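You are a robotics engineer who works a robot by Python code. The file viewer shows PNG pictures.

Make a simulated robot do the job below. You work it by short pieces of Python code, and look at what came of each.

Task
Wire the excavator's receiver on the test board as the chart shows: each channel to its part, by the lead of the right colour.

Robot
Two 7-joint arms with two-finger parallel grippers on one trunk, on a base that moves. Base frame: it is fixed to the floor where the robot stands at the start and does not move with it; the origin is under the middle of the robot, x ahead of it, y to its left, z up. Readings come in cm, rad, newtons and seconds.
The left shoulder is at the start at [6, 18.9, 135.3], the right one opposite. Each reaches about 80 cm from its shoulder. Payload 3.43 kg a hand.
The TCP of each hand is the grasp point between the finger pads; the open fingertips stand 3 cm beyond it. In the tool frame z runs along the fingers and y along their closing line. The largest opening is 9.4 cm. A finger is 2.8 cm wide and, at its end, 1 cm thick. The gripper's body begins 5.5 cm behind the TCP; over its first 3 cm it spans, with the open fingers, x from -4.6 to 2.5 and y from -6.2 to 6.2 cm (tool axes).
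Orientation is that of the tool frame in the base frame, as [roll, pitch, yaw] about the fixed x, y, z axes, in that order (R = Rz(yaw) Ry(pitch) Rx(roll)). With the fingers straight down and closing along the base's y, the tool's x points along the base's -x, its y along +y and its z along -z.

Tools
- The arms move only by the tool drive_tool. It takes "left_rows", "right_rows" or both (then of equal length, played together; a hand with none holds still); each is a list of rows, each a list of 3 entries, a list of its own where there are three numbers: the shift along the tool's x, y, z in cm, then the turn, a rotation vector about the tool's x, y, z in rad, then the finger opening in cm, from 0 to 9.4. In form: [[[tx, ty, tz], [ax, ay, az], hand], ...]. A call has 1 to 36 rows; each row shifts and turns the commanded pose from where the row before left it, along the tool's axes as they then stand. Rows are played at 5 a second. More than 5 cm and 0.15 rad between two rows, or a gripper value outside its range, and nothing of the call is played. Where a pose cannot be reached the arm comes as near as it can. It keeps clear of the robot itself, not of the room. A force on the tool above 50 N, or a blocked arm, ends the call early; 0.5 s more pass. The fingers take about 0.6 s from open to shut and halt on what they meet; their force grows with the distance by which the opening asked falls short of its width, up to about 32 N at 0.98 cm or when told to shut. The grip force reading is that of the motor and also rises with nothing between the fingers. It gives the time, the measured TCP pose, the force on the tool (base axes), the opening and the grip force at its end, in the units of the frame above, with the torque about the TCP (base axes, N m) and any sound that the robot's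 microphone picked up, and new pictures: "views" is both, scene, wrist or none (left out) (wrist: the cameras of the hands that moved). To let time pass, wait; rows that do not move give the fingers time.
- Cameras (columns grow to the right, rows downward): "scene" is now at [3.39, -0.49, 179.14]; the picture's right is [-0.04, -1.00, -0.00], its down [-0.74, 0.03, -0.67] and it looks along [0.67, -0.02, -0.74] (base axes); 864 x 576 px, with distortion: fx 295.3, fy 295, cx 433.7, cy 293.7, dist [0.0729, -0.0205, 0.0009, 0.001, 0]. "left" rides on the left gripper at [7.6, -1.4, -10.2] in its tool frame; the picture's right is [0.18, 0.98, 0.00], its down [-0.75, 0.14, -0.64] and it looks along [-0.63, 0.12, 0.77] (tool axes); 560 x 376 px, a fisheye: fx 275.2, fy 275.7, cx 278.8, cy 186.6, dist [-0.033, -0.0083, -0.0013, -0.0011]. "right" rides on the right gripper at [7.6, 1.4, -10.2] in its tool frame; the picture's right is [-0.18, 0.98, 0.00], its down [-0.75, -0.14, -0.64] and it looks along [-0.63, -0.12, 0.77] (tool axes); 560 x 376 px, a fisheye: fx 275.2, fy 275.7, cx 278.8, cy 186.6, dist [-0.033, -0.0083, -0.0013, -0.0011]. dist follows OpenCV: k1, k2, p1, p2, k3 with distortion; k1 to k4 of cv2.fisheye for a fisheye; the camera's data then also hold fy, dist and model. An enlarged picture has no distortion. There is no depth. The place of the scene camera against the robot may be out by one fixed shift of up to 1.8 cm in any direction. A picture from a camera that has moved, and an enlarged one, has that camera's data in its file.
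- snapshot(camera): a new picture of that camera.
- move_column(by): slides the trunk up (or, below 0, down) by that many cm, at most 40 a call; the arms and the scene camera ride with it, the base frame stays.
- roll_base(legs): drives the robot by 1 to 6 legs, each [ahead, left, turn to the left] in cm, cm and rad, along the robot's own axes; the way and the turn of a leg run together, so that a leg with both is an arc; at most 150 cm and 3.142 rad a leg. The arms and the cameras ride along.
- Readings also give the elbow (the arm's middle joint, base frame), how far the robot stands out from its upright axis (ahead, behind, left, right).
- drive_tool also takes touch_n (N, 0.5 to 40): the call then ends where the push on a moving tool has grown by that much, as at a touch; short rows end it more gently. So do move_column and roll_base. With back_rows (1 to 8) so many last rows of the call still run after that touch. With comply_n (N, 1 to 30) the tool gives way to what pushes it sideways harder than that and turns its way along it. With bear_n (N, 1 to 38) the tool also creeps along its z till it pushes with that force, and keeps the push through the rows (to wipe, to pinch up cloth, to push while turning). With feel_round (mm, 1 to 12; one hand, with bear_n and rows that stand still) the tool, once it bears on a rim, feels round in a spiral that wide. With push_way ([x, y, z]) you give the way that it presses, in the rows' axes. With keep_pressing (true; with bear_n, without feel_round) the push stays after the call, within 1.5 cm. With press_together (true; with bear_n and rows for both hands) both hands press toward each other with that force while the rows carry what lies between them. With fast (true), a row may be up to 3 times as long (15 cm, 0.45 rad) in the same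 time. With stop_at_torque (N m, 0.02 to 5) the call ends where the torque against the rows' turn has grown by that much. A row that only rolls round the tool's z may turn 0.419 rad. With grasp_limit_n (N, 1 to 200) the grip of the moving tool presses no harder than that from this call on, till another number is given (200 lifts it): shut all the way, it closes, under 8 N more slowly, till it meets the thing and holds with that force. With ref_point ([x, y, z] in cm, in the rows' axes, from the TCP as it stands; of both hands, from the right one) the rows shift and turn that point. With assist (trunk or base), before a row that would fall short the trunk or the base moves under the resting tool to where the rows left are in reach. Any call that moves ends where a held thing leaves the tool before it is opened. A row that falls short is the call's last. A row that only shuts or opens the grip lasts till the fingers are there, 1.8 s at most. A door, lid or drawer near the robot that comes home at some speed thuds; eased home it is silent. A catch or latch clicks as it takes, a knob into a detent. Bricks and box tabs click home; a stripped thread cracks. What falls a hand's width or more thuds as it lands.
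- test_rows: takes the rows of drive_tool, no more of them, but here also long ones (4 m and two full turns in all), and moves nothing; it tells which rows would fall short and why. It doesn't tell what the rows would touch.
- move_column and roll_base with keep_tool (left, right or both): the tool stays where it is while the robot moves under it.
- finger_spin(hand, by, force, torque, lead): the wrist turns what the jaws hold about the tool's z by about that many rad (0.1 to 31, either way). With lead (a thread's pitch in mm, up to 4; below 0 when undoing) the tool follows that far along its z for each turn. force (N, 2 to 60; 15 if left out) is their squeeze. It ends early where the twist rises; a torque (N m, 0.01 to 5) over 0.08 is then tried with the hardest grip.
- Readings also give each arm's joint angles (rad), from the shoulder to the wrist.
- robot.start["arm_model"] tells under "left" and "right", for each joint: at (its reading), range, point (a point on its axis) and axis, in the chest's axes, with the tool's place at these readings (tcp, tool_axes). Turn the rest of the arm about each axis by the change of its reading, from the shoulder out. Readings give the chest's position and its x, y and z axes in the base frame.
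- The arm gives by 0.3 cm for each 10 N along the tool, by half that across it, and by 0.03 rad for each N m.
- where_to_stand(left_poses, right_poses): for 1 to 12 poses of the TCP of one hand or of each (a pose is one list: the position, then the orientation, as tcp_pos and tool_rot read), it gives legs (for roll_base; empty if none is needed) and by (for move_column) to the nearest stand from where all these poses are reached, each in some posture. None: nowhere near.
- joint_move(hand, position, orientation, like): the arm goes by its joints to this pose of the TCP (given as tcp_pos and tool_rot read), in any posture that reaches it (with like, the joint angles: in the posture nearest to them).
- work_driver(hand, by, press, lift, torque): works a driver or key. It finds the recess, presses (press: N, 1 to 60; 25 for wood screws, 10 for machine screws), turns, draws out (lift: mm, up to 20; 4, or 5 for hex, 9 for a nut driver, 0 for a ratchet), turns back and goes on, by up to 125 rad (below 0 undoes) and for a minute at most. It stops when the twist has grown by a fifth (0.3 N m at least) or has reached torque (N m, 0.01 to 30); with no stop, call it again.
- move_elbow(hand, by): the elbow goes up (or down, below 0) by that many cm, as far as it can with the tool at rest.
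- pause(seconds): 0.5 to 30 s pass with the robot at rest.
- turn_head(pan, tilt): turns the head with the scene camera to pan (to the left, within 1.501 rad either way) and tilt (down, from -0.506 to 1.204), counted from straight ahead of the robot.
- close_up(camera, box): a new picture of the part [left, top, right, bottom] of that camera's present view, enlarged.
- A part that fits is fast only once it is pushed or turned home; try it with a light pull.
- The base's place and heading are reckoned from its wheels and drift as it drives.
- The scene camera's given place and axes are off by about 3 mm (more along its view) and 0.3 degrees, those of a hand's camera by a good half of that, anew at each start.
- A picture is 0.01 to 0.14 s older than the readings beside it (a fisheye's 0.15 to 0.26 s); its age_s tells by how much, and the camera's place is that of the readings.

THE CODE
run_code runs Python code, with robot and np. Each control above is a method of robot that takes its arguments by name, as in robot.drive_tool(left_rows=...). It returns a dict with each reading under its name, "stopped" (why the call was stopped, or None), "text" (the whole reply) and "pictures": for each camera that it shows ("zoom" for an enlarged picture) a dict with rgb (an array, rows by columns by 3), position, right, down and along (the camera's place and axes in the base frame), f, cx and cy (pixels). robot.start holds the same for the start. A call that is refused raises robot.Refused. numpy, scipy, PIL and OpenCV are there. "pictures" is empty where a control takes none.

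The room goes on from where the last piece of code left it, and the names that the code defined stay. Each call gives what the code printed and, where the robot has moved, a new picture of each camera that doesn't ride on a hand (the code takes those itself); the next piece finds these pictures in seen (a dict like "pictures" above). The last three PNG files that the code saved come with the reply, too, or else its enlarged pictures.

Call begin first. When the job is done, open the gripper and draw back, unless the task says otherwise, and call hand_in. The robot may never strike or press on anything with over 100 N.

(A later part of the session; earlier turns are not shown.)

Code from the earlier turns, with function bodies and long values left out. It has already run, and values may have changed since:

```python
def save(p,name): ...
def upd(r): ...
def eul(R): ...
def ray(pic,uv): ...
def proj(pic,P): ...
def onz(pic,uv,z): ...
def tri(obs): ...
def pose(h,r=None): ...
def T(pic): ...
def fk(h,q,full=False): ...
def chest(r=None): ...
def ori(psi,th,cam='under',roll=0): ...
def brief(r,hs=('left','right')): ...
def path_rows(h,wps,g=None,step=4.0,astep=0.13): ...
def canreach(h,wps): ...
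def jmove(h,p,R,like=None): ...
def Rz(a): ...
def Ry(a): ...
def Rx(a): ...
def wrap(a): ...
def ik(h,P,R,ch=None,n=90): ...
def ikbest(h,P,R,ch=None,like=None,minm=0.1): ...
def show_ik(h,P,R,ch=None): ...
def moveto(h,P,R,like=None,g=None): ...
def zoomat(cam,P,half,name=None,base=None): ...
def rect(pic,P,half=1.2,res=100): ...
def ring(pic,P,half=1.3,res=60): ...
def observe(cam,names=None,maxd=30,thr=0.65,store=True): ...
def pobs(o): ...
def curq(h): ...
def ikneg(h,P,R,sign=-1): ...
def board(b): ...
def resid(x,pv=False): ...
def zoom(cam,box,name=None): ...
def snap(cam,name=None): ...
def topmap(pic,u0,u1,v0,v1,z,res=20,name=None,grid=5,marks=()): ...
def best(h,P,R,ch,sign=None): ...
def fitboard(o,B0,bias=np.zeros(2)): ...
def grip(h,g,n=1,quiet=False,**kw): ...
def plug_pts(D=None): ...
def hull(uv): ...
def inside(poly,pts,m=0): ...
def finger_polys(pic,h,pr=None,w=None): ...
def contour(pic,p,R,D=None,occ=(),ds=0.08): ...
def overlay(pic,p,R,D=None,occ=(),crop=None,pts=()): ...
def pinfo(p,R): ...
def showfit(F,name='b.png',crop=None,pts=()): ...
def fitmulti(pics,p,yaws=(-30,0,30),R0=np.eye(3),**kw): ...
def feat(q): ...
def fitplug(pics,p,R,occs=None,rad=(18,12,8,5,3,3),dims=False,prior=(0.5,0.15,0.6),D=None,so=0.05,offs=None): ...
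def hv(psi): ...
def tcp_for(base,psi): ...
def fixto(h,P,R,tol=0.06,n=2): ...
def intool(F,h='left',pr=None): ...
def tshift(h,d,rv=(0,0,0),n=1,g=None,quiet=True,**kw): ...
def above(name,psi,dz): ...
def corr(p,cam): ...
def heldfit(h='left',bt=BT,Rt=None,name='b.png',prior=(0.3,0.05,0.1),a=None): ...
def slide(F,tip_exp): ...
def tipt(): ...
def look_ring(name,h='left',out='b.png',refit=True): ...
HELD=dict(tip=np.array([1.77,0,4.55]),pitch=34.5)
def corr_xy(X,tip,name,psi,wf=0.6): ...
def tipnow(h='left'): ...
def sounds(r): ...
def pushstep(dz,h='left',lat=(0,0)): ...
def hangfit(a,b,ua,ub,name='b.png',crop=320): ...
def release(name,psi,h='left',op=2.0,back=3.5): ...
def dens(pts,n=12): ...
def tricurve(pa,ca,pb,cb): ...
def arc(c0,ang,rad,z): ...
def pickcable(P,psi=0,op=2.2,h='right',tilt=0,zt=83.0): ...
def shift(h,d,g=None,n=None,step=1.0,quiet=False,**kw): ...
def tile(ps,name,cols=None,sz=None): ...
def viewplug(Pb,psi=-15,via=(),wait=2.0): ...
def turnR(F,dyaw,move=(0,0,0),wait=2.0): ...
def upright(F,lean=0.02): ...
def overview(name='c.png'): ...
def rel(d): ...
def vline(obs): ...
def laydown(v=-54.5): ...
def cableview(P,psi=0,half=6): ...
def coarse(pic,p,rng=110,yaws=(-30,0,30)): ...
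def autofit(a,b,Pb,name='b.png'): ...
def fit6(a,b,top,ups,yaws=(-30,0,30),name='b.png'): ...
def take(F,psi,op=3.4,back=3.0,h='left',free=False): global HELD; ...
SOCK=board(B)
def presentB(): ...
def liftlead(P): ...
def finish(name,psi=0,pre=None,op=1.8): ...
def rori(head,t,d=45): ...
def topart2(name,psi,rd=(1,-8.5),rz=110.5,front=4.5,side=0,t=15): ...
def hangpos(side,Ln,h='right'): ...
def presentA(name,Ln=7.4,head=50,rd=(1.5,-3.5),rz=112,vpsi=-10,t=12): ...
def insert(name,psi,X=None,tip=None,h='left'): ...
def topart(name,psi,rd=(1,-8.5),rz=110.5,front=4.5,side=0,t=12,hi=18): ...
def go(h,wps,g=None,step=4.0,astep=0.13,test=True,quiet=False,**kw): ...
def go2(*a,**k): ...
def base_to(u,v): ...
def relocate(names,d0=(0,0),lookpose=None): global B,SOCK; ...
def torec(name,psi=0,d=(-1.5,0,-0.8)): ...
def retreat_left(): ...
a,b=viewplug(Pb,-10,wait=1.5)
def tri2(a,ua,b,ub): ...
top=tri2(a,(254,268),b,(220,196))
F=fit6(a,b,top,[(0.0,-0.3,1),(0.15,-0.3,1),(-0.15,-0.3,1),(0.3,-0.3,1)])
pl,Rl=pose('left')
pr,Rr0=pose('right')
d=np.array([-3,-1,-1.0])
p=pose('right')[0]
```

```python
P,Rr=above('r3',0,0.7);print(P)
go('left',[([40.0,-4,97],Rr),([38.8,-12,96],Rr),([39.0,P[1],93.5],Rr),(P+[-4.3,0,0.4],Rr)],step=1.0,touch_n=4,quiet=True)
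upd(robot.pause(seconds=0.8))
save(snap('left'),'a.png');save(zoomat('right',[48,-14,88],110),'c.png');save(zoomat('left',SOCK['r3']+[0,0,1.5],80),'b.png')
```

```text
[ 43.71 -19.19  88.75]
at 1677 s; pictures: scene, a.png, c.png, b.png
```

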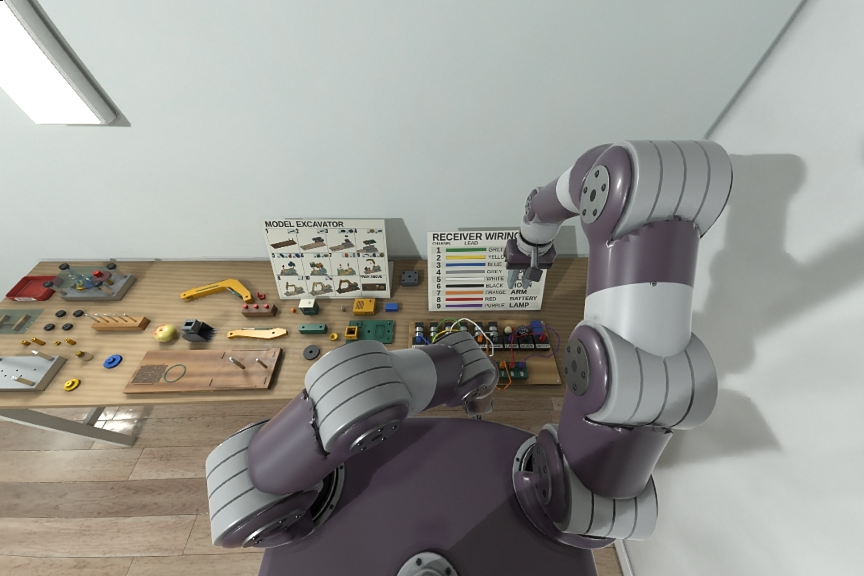

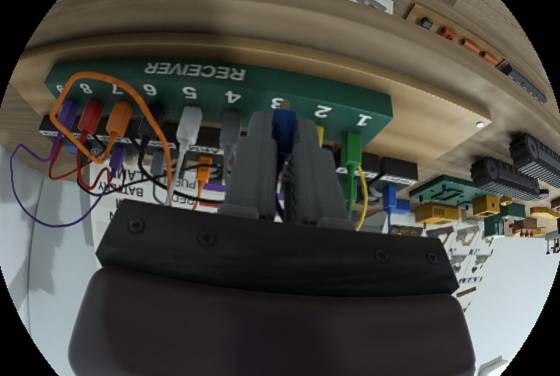

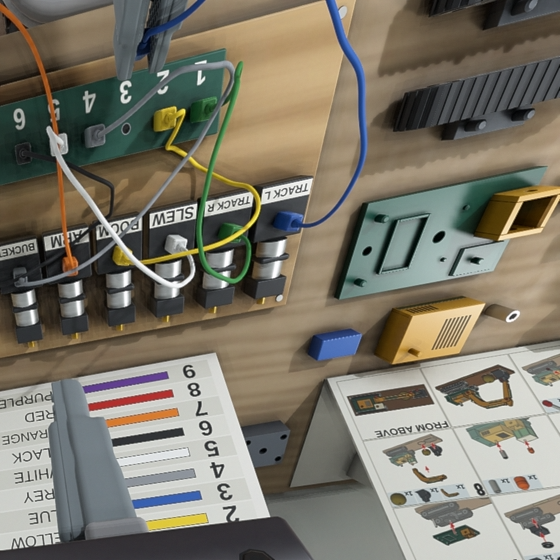

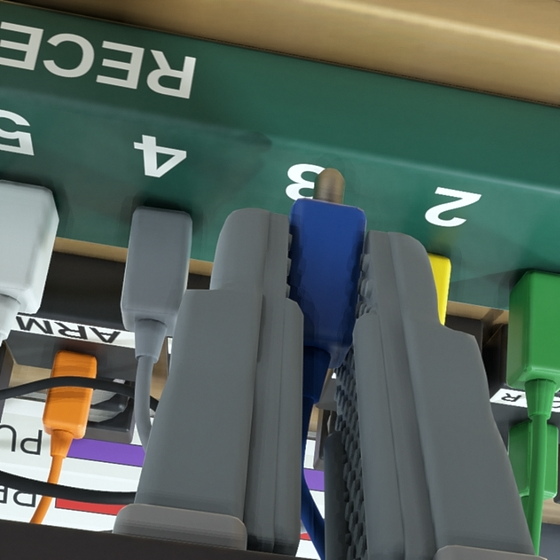

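```python
go('left',[(P+[-1.5,0,0.1],Rr),(P,Rr)],step=0.6,touch_n=3,quiet=True)
upd(robot.pause(seconds=0.6))
X,sc,tip,a,im=look_ring('r3',out='b.png')
save(zoomat('right',[46,-18,87],45),'c.png')
```

```text
in tool base [1.09 0.   3.62] tip [1.59 0.01 4.48] pitch 30.1 side -0.3 [0.83]
ring [ 44.71 -19.19  83.45] score 0.87 ring-model [-0.07  0.02  0.  ] tip [ 44.69 -19.23  84.27] ring-tip [ 0.02  0.04 -0.82]
at 1680 s; pictures: scene, b.png, c.png
```

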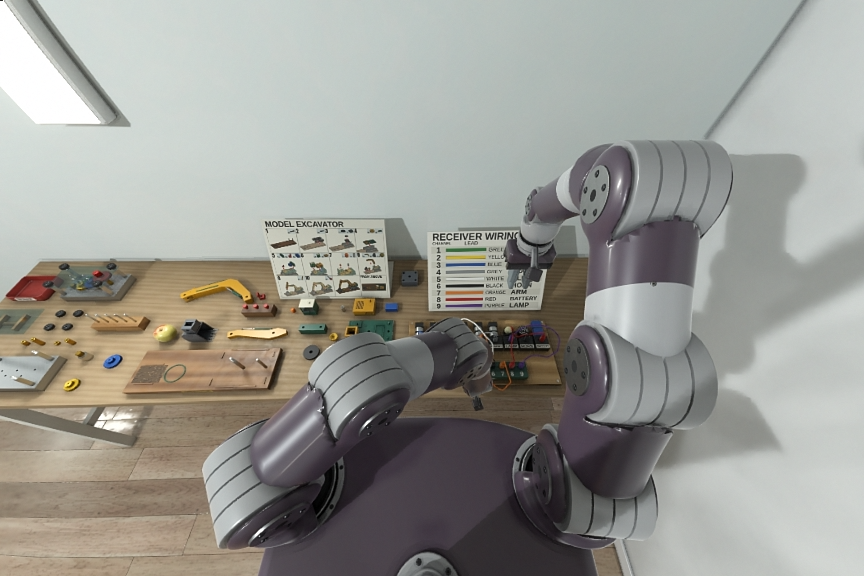

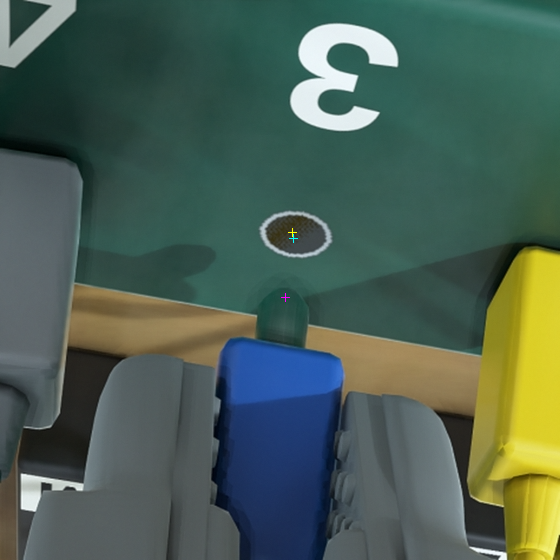

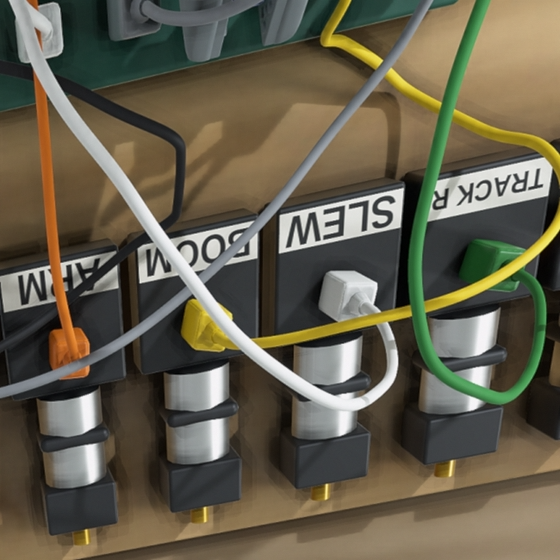

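```python
ok,ims=insert('r3',0,X,tip)
if ok:
    a=release('r3',0,op=1.8,back=4)
    tile(ims+[a],'b.png',sz=330)
    save(snap('left'),'a.png');save(zoomat('right',[46,-14,88],90),'c.png')
```

```text
ring [ 44.83 -19.27  83.45] score 0.89 ring-model [ 0.05 -0.06  0.  ] tip [ 44.77 -19.25  84.11] ring-tip [ 0.05 -0.02 -0.66]
  depth:force 0.11:1.0 | 0.33:4.0 | 0.30:6.2 | 0.49:8.5 | 0.81:6.5 ['heard: snap'] | 0.91:7.2 | 0.90:10.9 | 0.91:16.1 lateral [0.79 2.14]
r3 HOME
at 1695 s; pictures: scene, b.png, a.png, c.png
```

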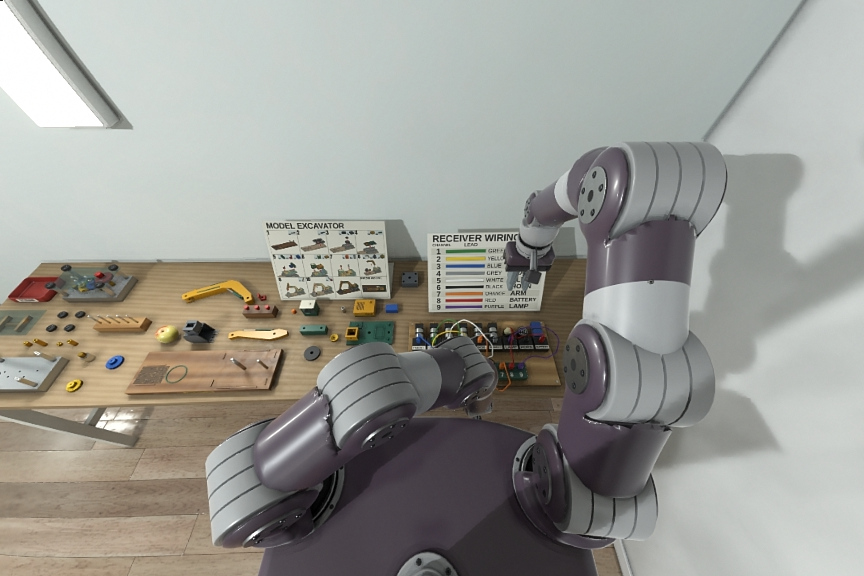

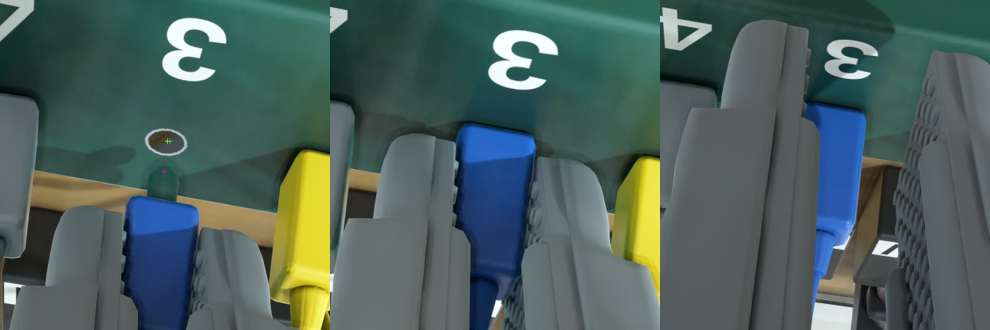

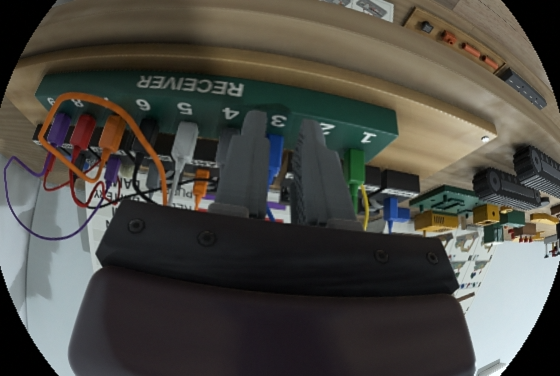

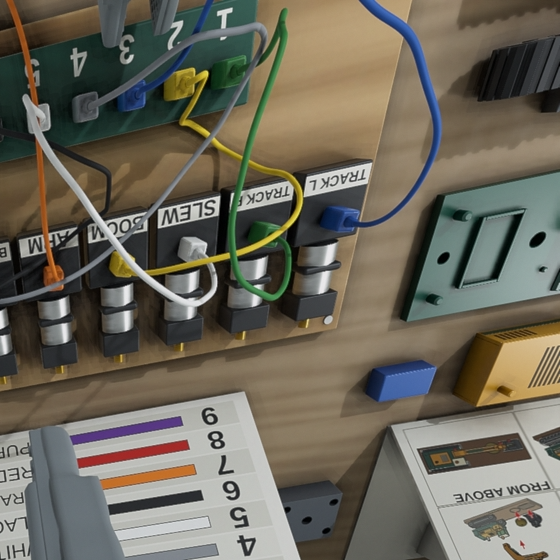

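```python
go('right',[([52,-24,119],ori(0,-22))],step=2,quiet=True,touch_n=4)
upd(robot.pause(seconds=0.6))
save(zoomat('right',[43,-13,90],90),'c.png');save(snap('right'),'a.png')
```

```text
NOT MOVED: right hand would fall short: row 3, 4 (row 3: joint 6 at its end (1 is at the shoulder); short by 1.5 cm and 0.087 rad; no clear posture reaches the last pose from here; it does with the base 20.0 cm ahead and 0.0 to the left; it does with the tool turned by [0.087, -0.244, 0.0] rad about the base axes; with assist the robot looks for a place from which the rows are in reach)
Traceback (most recent call last):
  File "code142", line 1, in <module>
    go('right',[([52,-24,119],ori(0,-22))],step=2,quiet=True,touch_n=4)
    ~~^^^^^^^^^^^^^^^^^^^^^^^^^^^^^^^^^^^^^^^^^^^^^^^^^^^^^^^^^^^^^^^^^
  File "code103", line 8, in go
    print('NOT MOVED:',t); raise RuntimeError('reach')
                           ^^^^^^^^^^^^^^^^^^^^^^^^^^^
RuntimeError: reach
at 1695 s; pictures: scene
```

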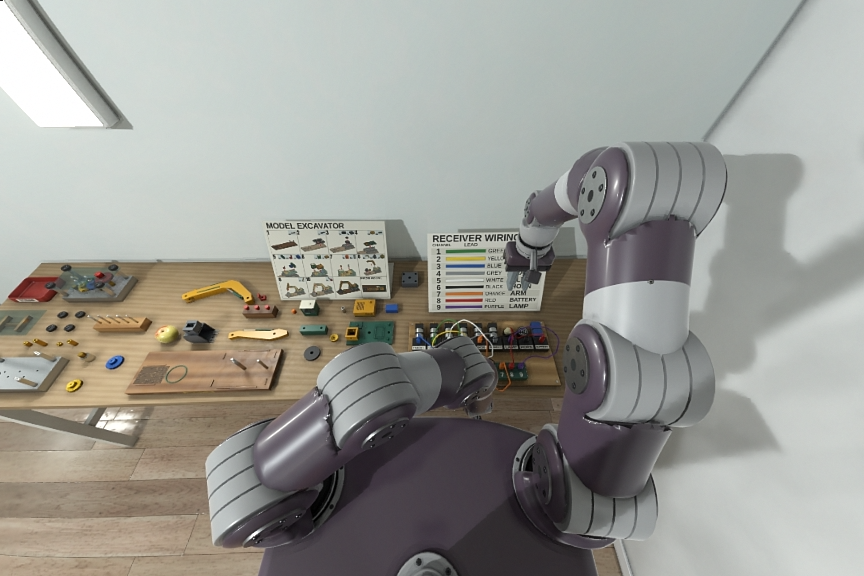

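```python
go('right',[([50,-26,120],ori(70,0))],step=2,quiet=True,touch_n=4)
upd(robot.pause(seconds=0.6))
save(zoomat('right',[43,-13,90],80),'c.png');save(snap('right'),'a.png')
```

```text
at 1698 s; pictures: scene, c.png, a.png
```

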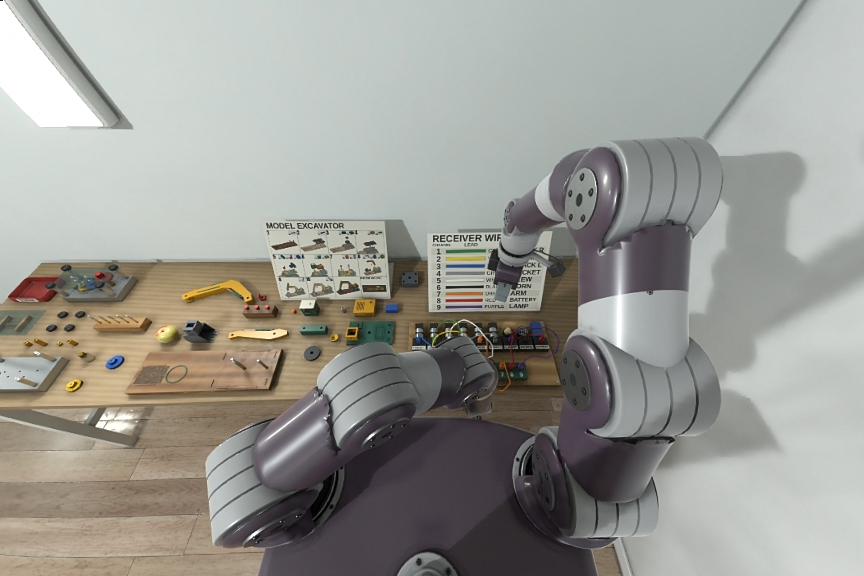

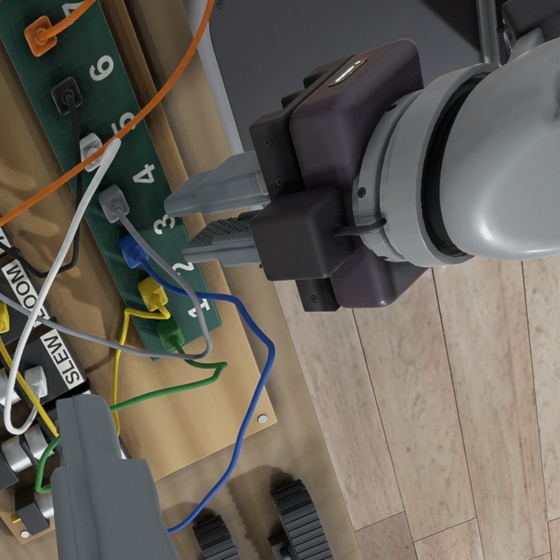

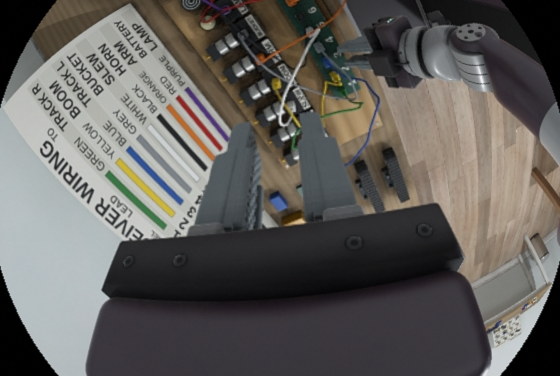

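```python
pl,Rl=pose('left');print(pl,chest()[0])
go('left',[([37.3,pl[1],92],None),([37.0,pl[1]+0.5,100],ori(0,35)),([37.5,pl[1]+3,108],ori(-5,35)),([38.5,4,111],ori(-25,35))],step=1.2,touch_n=4,quiet=True)
go('left',[(rel([35,34,112]),ori(-30,35))],g=7,step=3,quiet=True)
go('right',[([48,-42,120],ori(20,0))],step=2,quiet=True,touch_n=4)
upd(robot.pause(seconds=1.5))
save(zoomat('scene',[49,-25,86],85),'b.png')
```

```text
[ 39.65 -19.24  87.7 ] [  5.62  -8.41 133.88]
at 1729 s; pictures: scene, b.png
```

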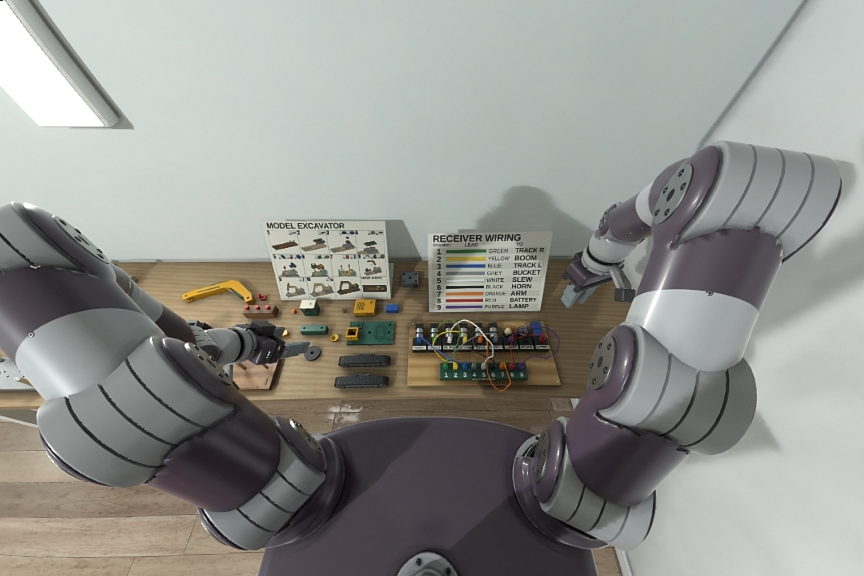

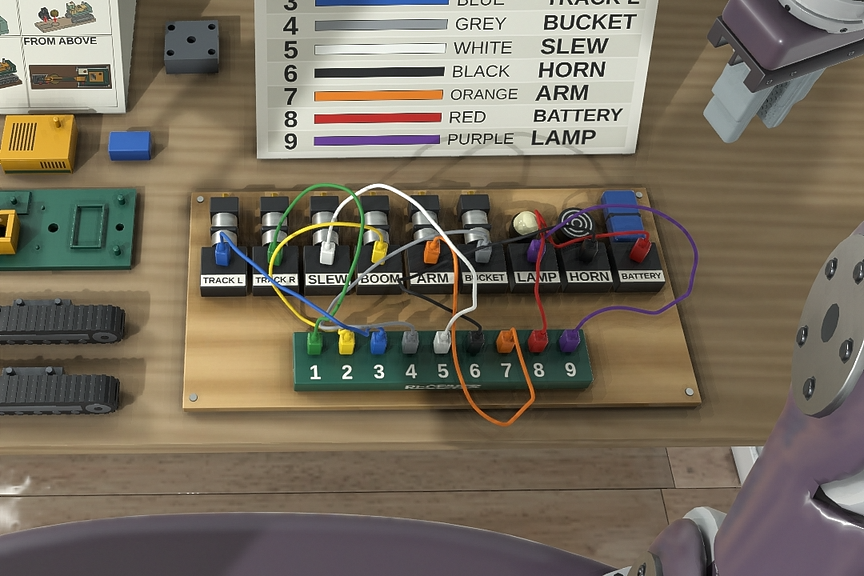

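```python
try:
    go('left',[([36,14,102],ori(-45,50)),([36,10,93],ori(-45,50))],g=8,step=2,quiet=True,touch_n=4)
except Exception as e: print(e)
upd(robot.pause(seconds=0.8))
s=snap('left');save(s,'a.png')
z1=zoomat('left',SOCK['r3']+[0,0,1.2],47);z2=zoomat('left',SOCK['TRACK R']+[0,0,1.2],60)
tile([z1,z2],'b.png',sz=560)
z3=zoomat('left',SOCK['r7']+[0,0,1.2],47);z4=zoomat('left',SOCK['ARM']+[0,0,1.2],47)
tile([z3,z4],'c.png',sz=560)
```

```text
at 1741 s; pictures: scene, a.png, b.png, c.png
```

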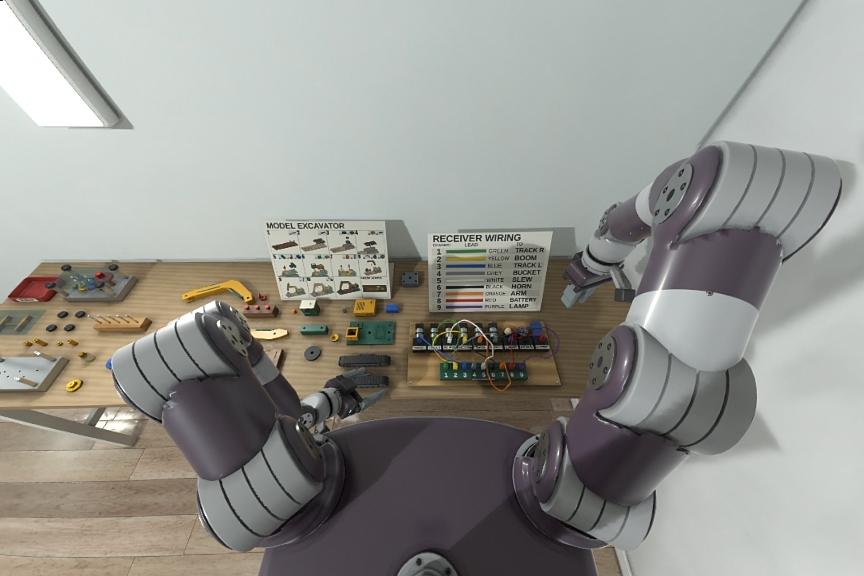

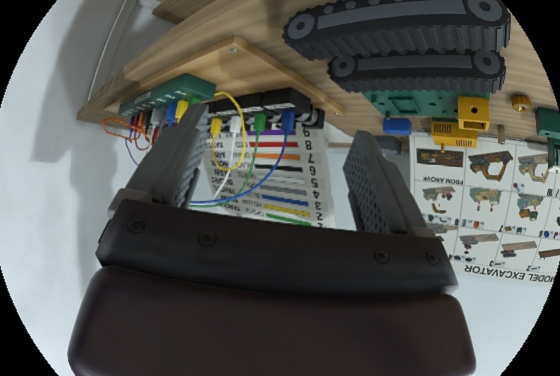

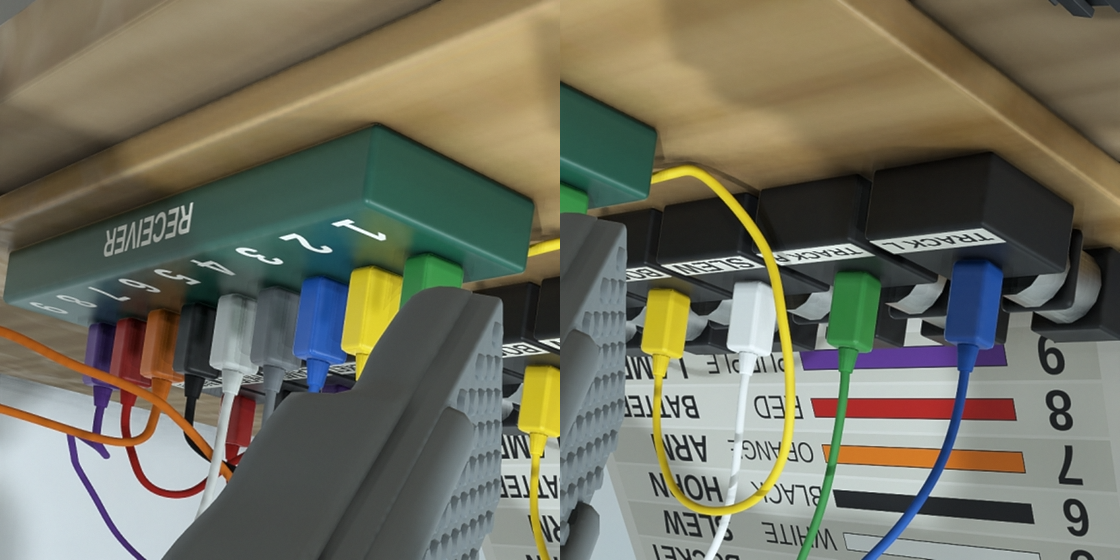

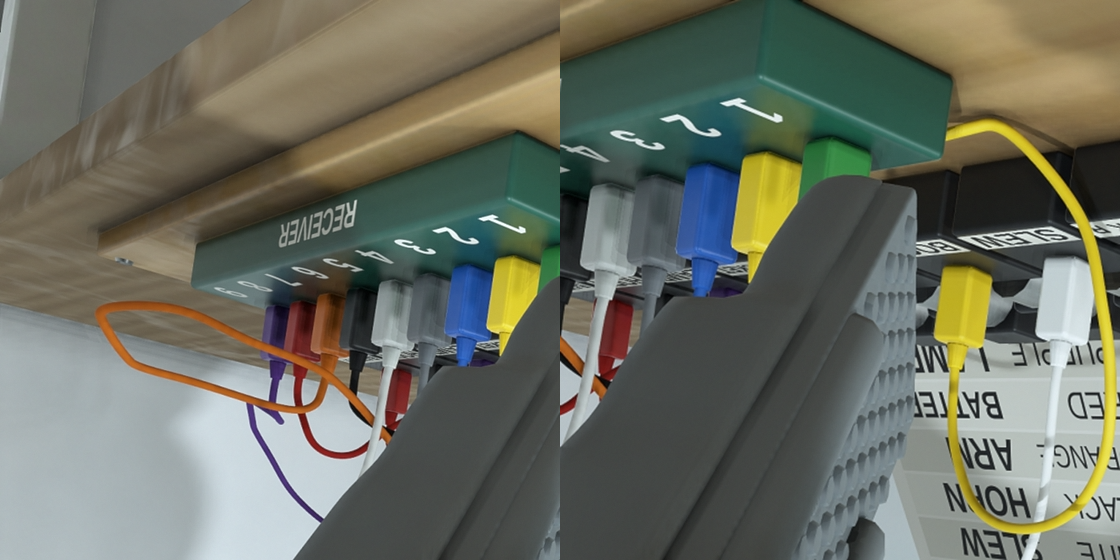

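```python
go('left',[([36,14,102],ori(-45,50)),(rel([35,32,112]),ori(-30,35))],step=2.5,quiet=True,touch_n=4)
go('right',[([42,-48,112],ori(15,25)),([39.5,-47,98],ori(10,40))],g=9,step=2,quiet=True,touch_n=4)
upd(robot.pause(seconds=0.8))
save(snap('right'),'a.png')
def flip(z): return np.ascontiguousarray(z['rgb'][::-1,::-1])
z1=zoomat('right',(SOCK['BUCKET']+SOCK['ARM'])/2+[0,0,1.2],47);z2=zoomat('right',(SOCK['HORN']+SOCK['BATTERY'])/2+[0,0,1.2],47)
z3=zoomat('right',SOCK['LAMP']+[0,0,1.2],47);z4=zoomat('right',SOCK['r8']+[0,0,1.2],55)
tile([flip(z1),flip(z2)],'b.png',sz=560);tile([flip(z3),flip(z4)],'c.png',sz=560)
```

```text
at 1763 s; pictures: scene, a.png, b.png, c.png
```

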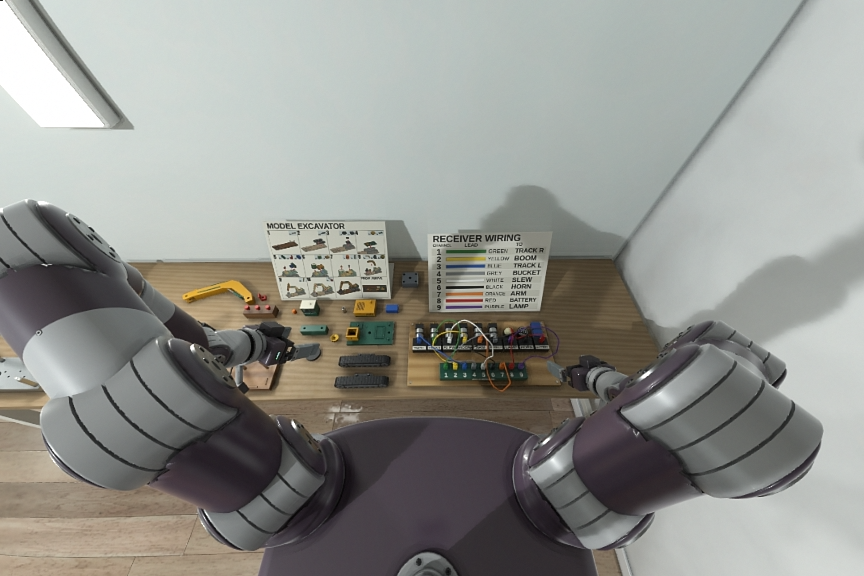

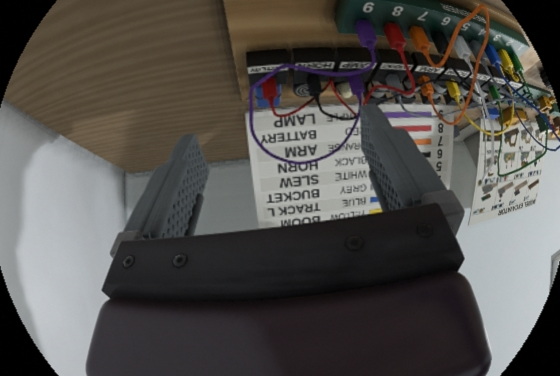

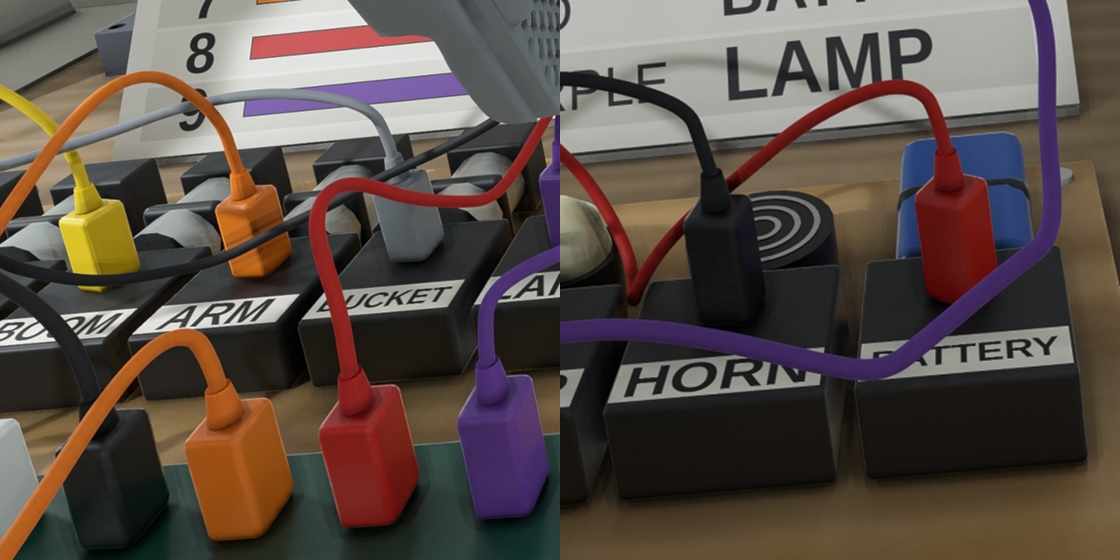

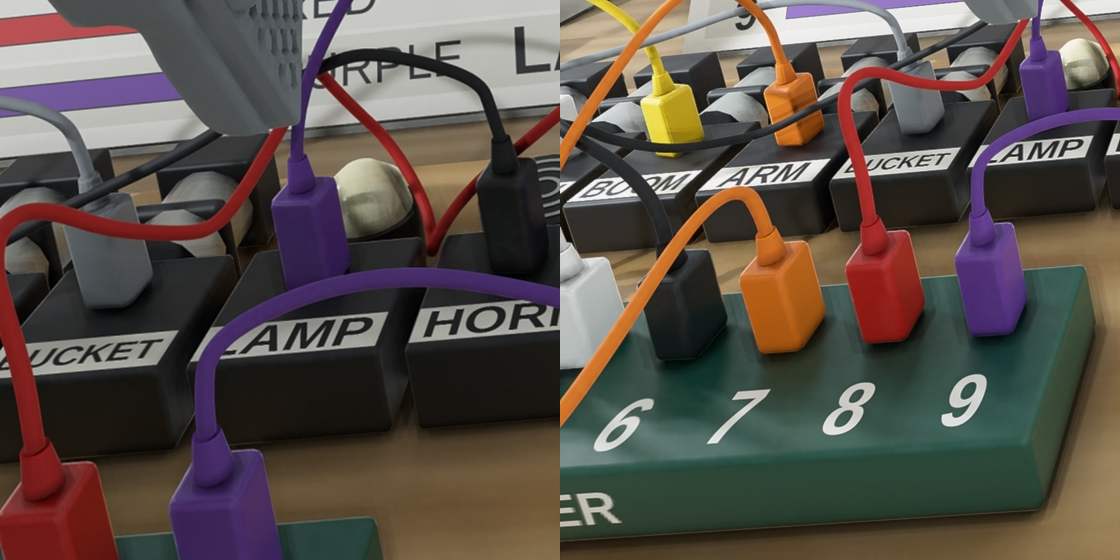

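```python
for nm,z in (('ARM',z1),('BUCKET',z1),('LAMP',z3),('HORN',z2),('BATTERY',z2)):
    best=None
    for y in (-20,0,20):
        f=fitplug([z],SOCK[nm],Rz(np.radians(y)),occs=[finger_polys(z,'right')],rad=(14,9,5,3,3),prior=(0.3,0.02,0.6))
        if best is None or f['q'][0]>best['q'][0]: best=f
    c=z['position'];d=best['p']+[0,0,1.25]-c
    t=((SOCK[nm]-c)[:2]@d[:2])/(d[:2]@d[:2]);print(nm,'base above socket %.2f'%((c+t*d)[2]-1.25-SOCK[nm][2]),best['q'])
go('right',[([39,-48,106],ori(10,35)),([41,-48,116],ori(10,25))],g=9,step=2,quiet=True,touch_n=4)
upd(robot.pause(seconds=3))
save(zoom('scene',[385,222,580,400]),'b.png');save(zoom('scene',[150,205,430,400]),'c.png')
print(pose('left')[0],pose('right')[0])
```

```text
ARM base above socket 0.03 [0.77]
BUCKET base above socket 0.05 [0.62]
LAMP base above socket 0.01 [0.74]
HORN base above socket -0.09 [0.69]
BATTERY base above socket -0.02 [0.76]
[ 40.43  23.9  111.92] [ 41.09 -48.02 116.07]
at 1774 s; pictures: scene, b.png, c.png
```

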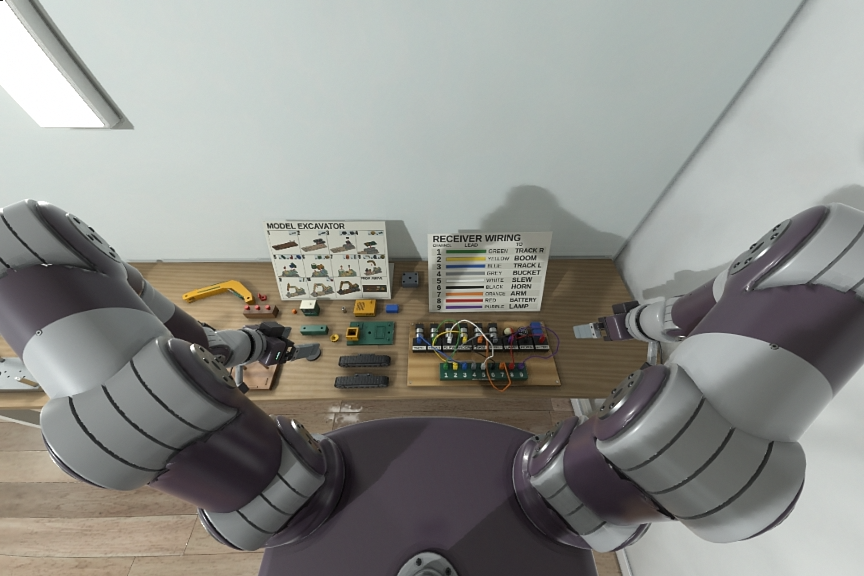

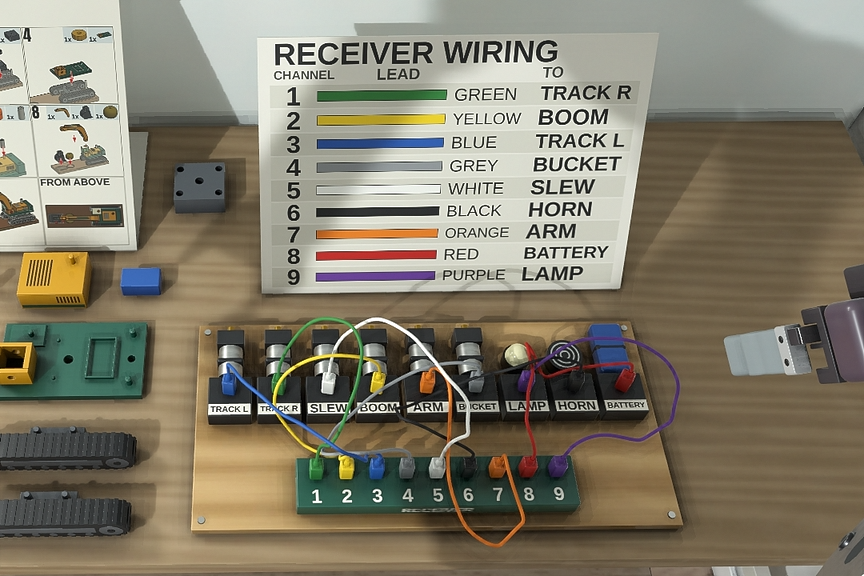

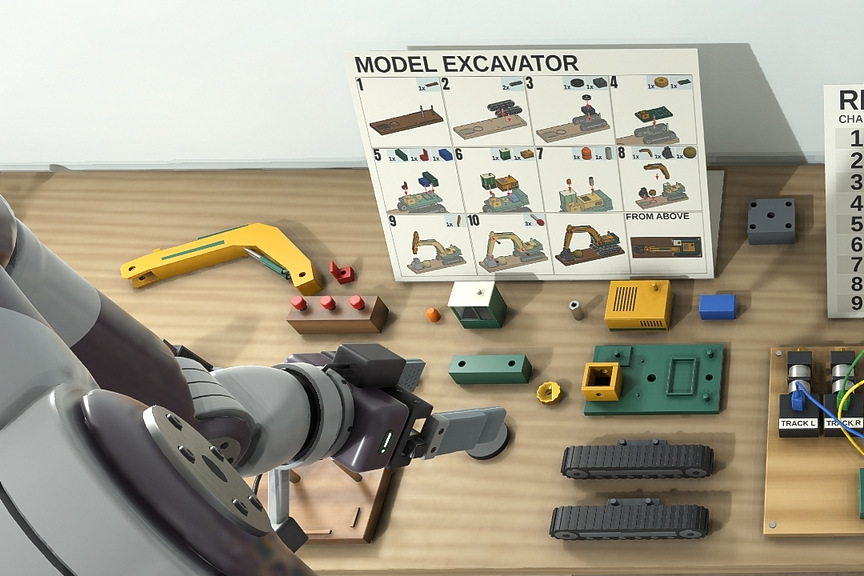

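Request:
hand_in()

```text
Handed in.
```

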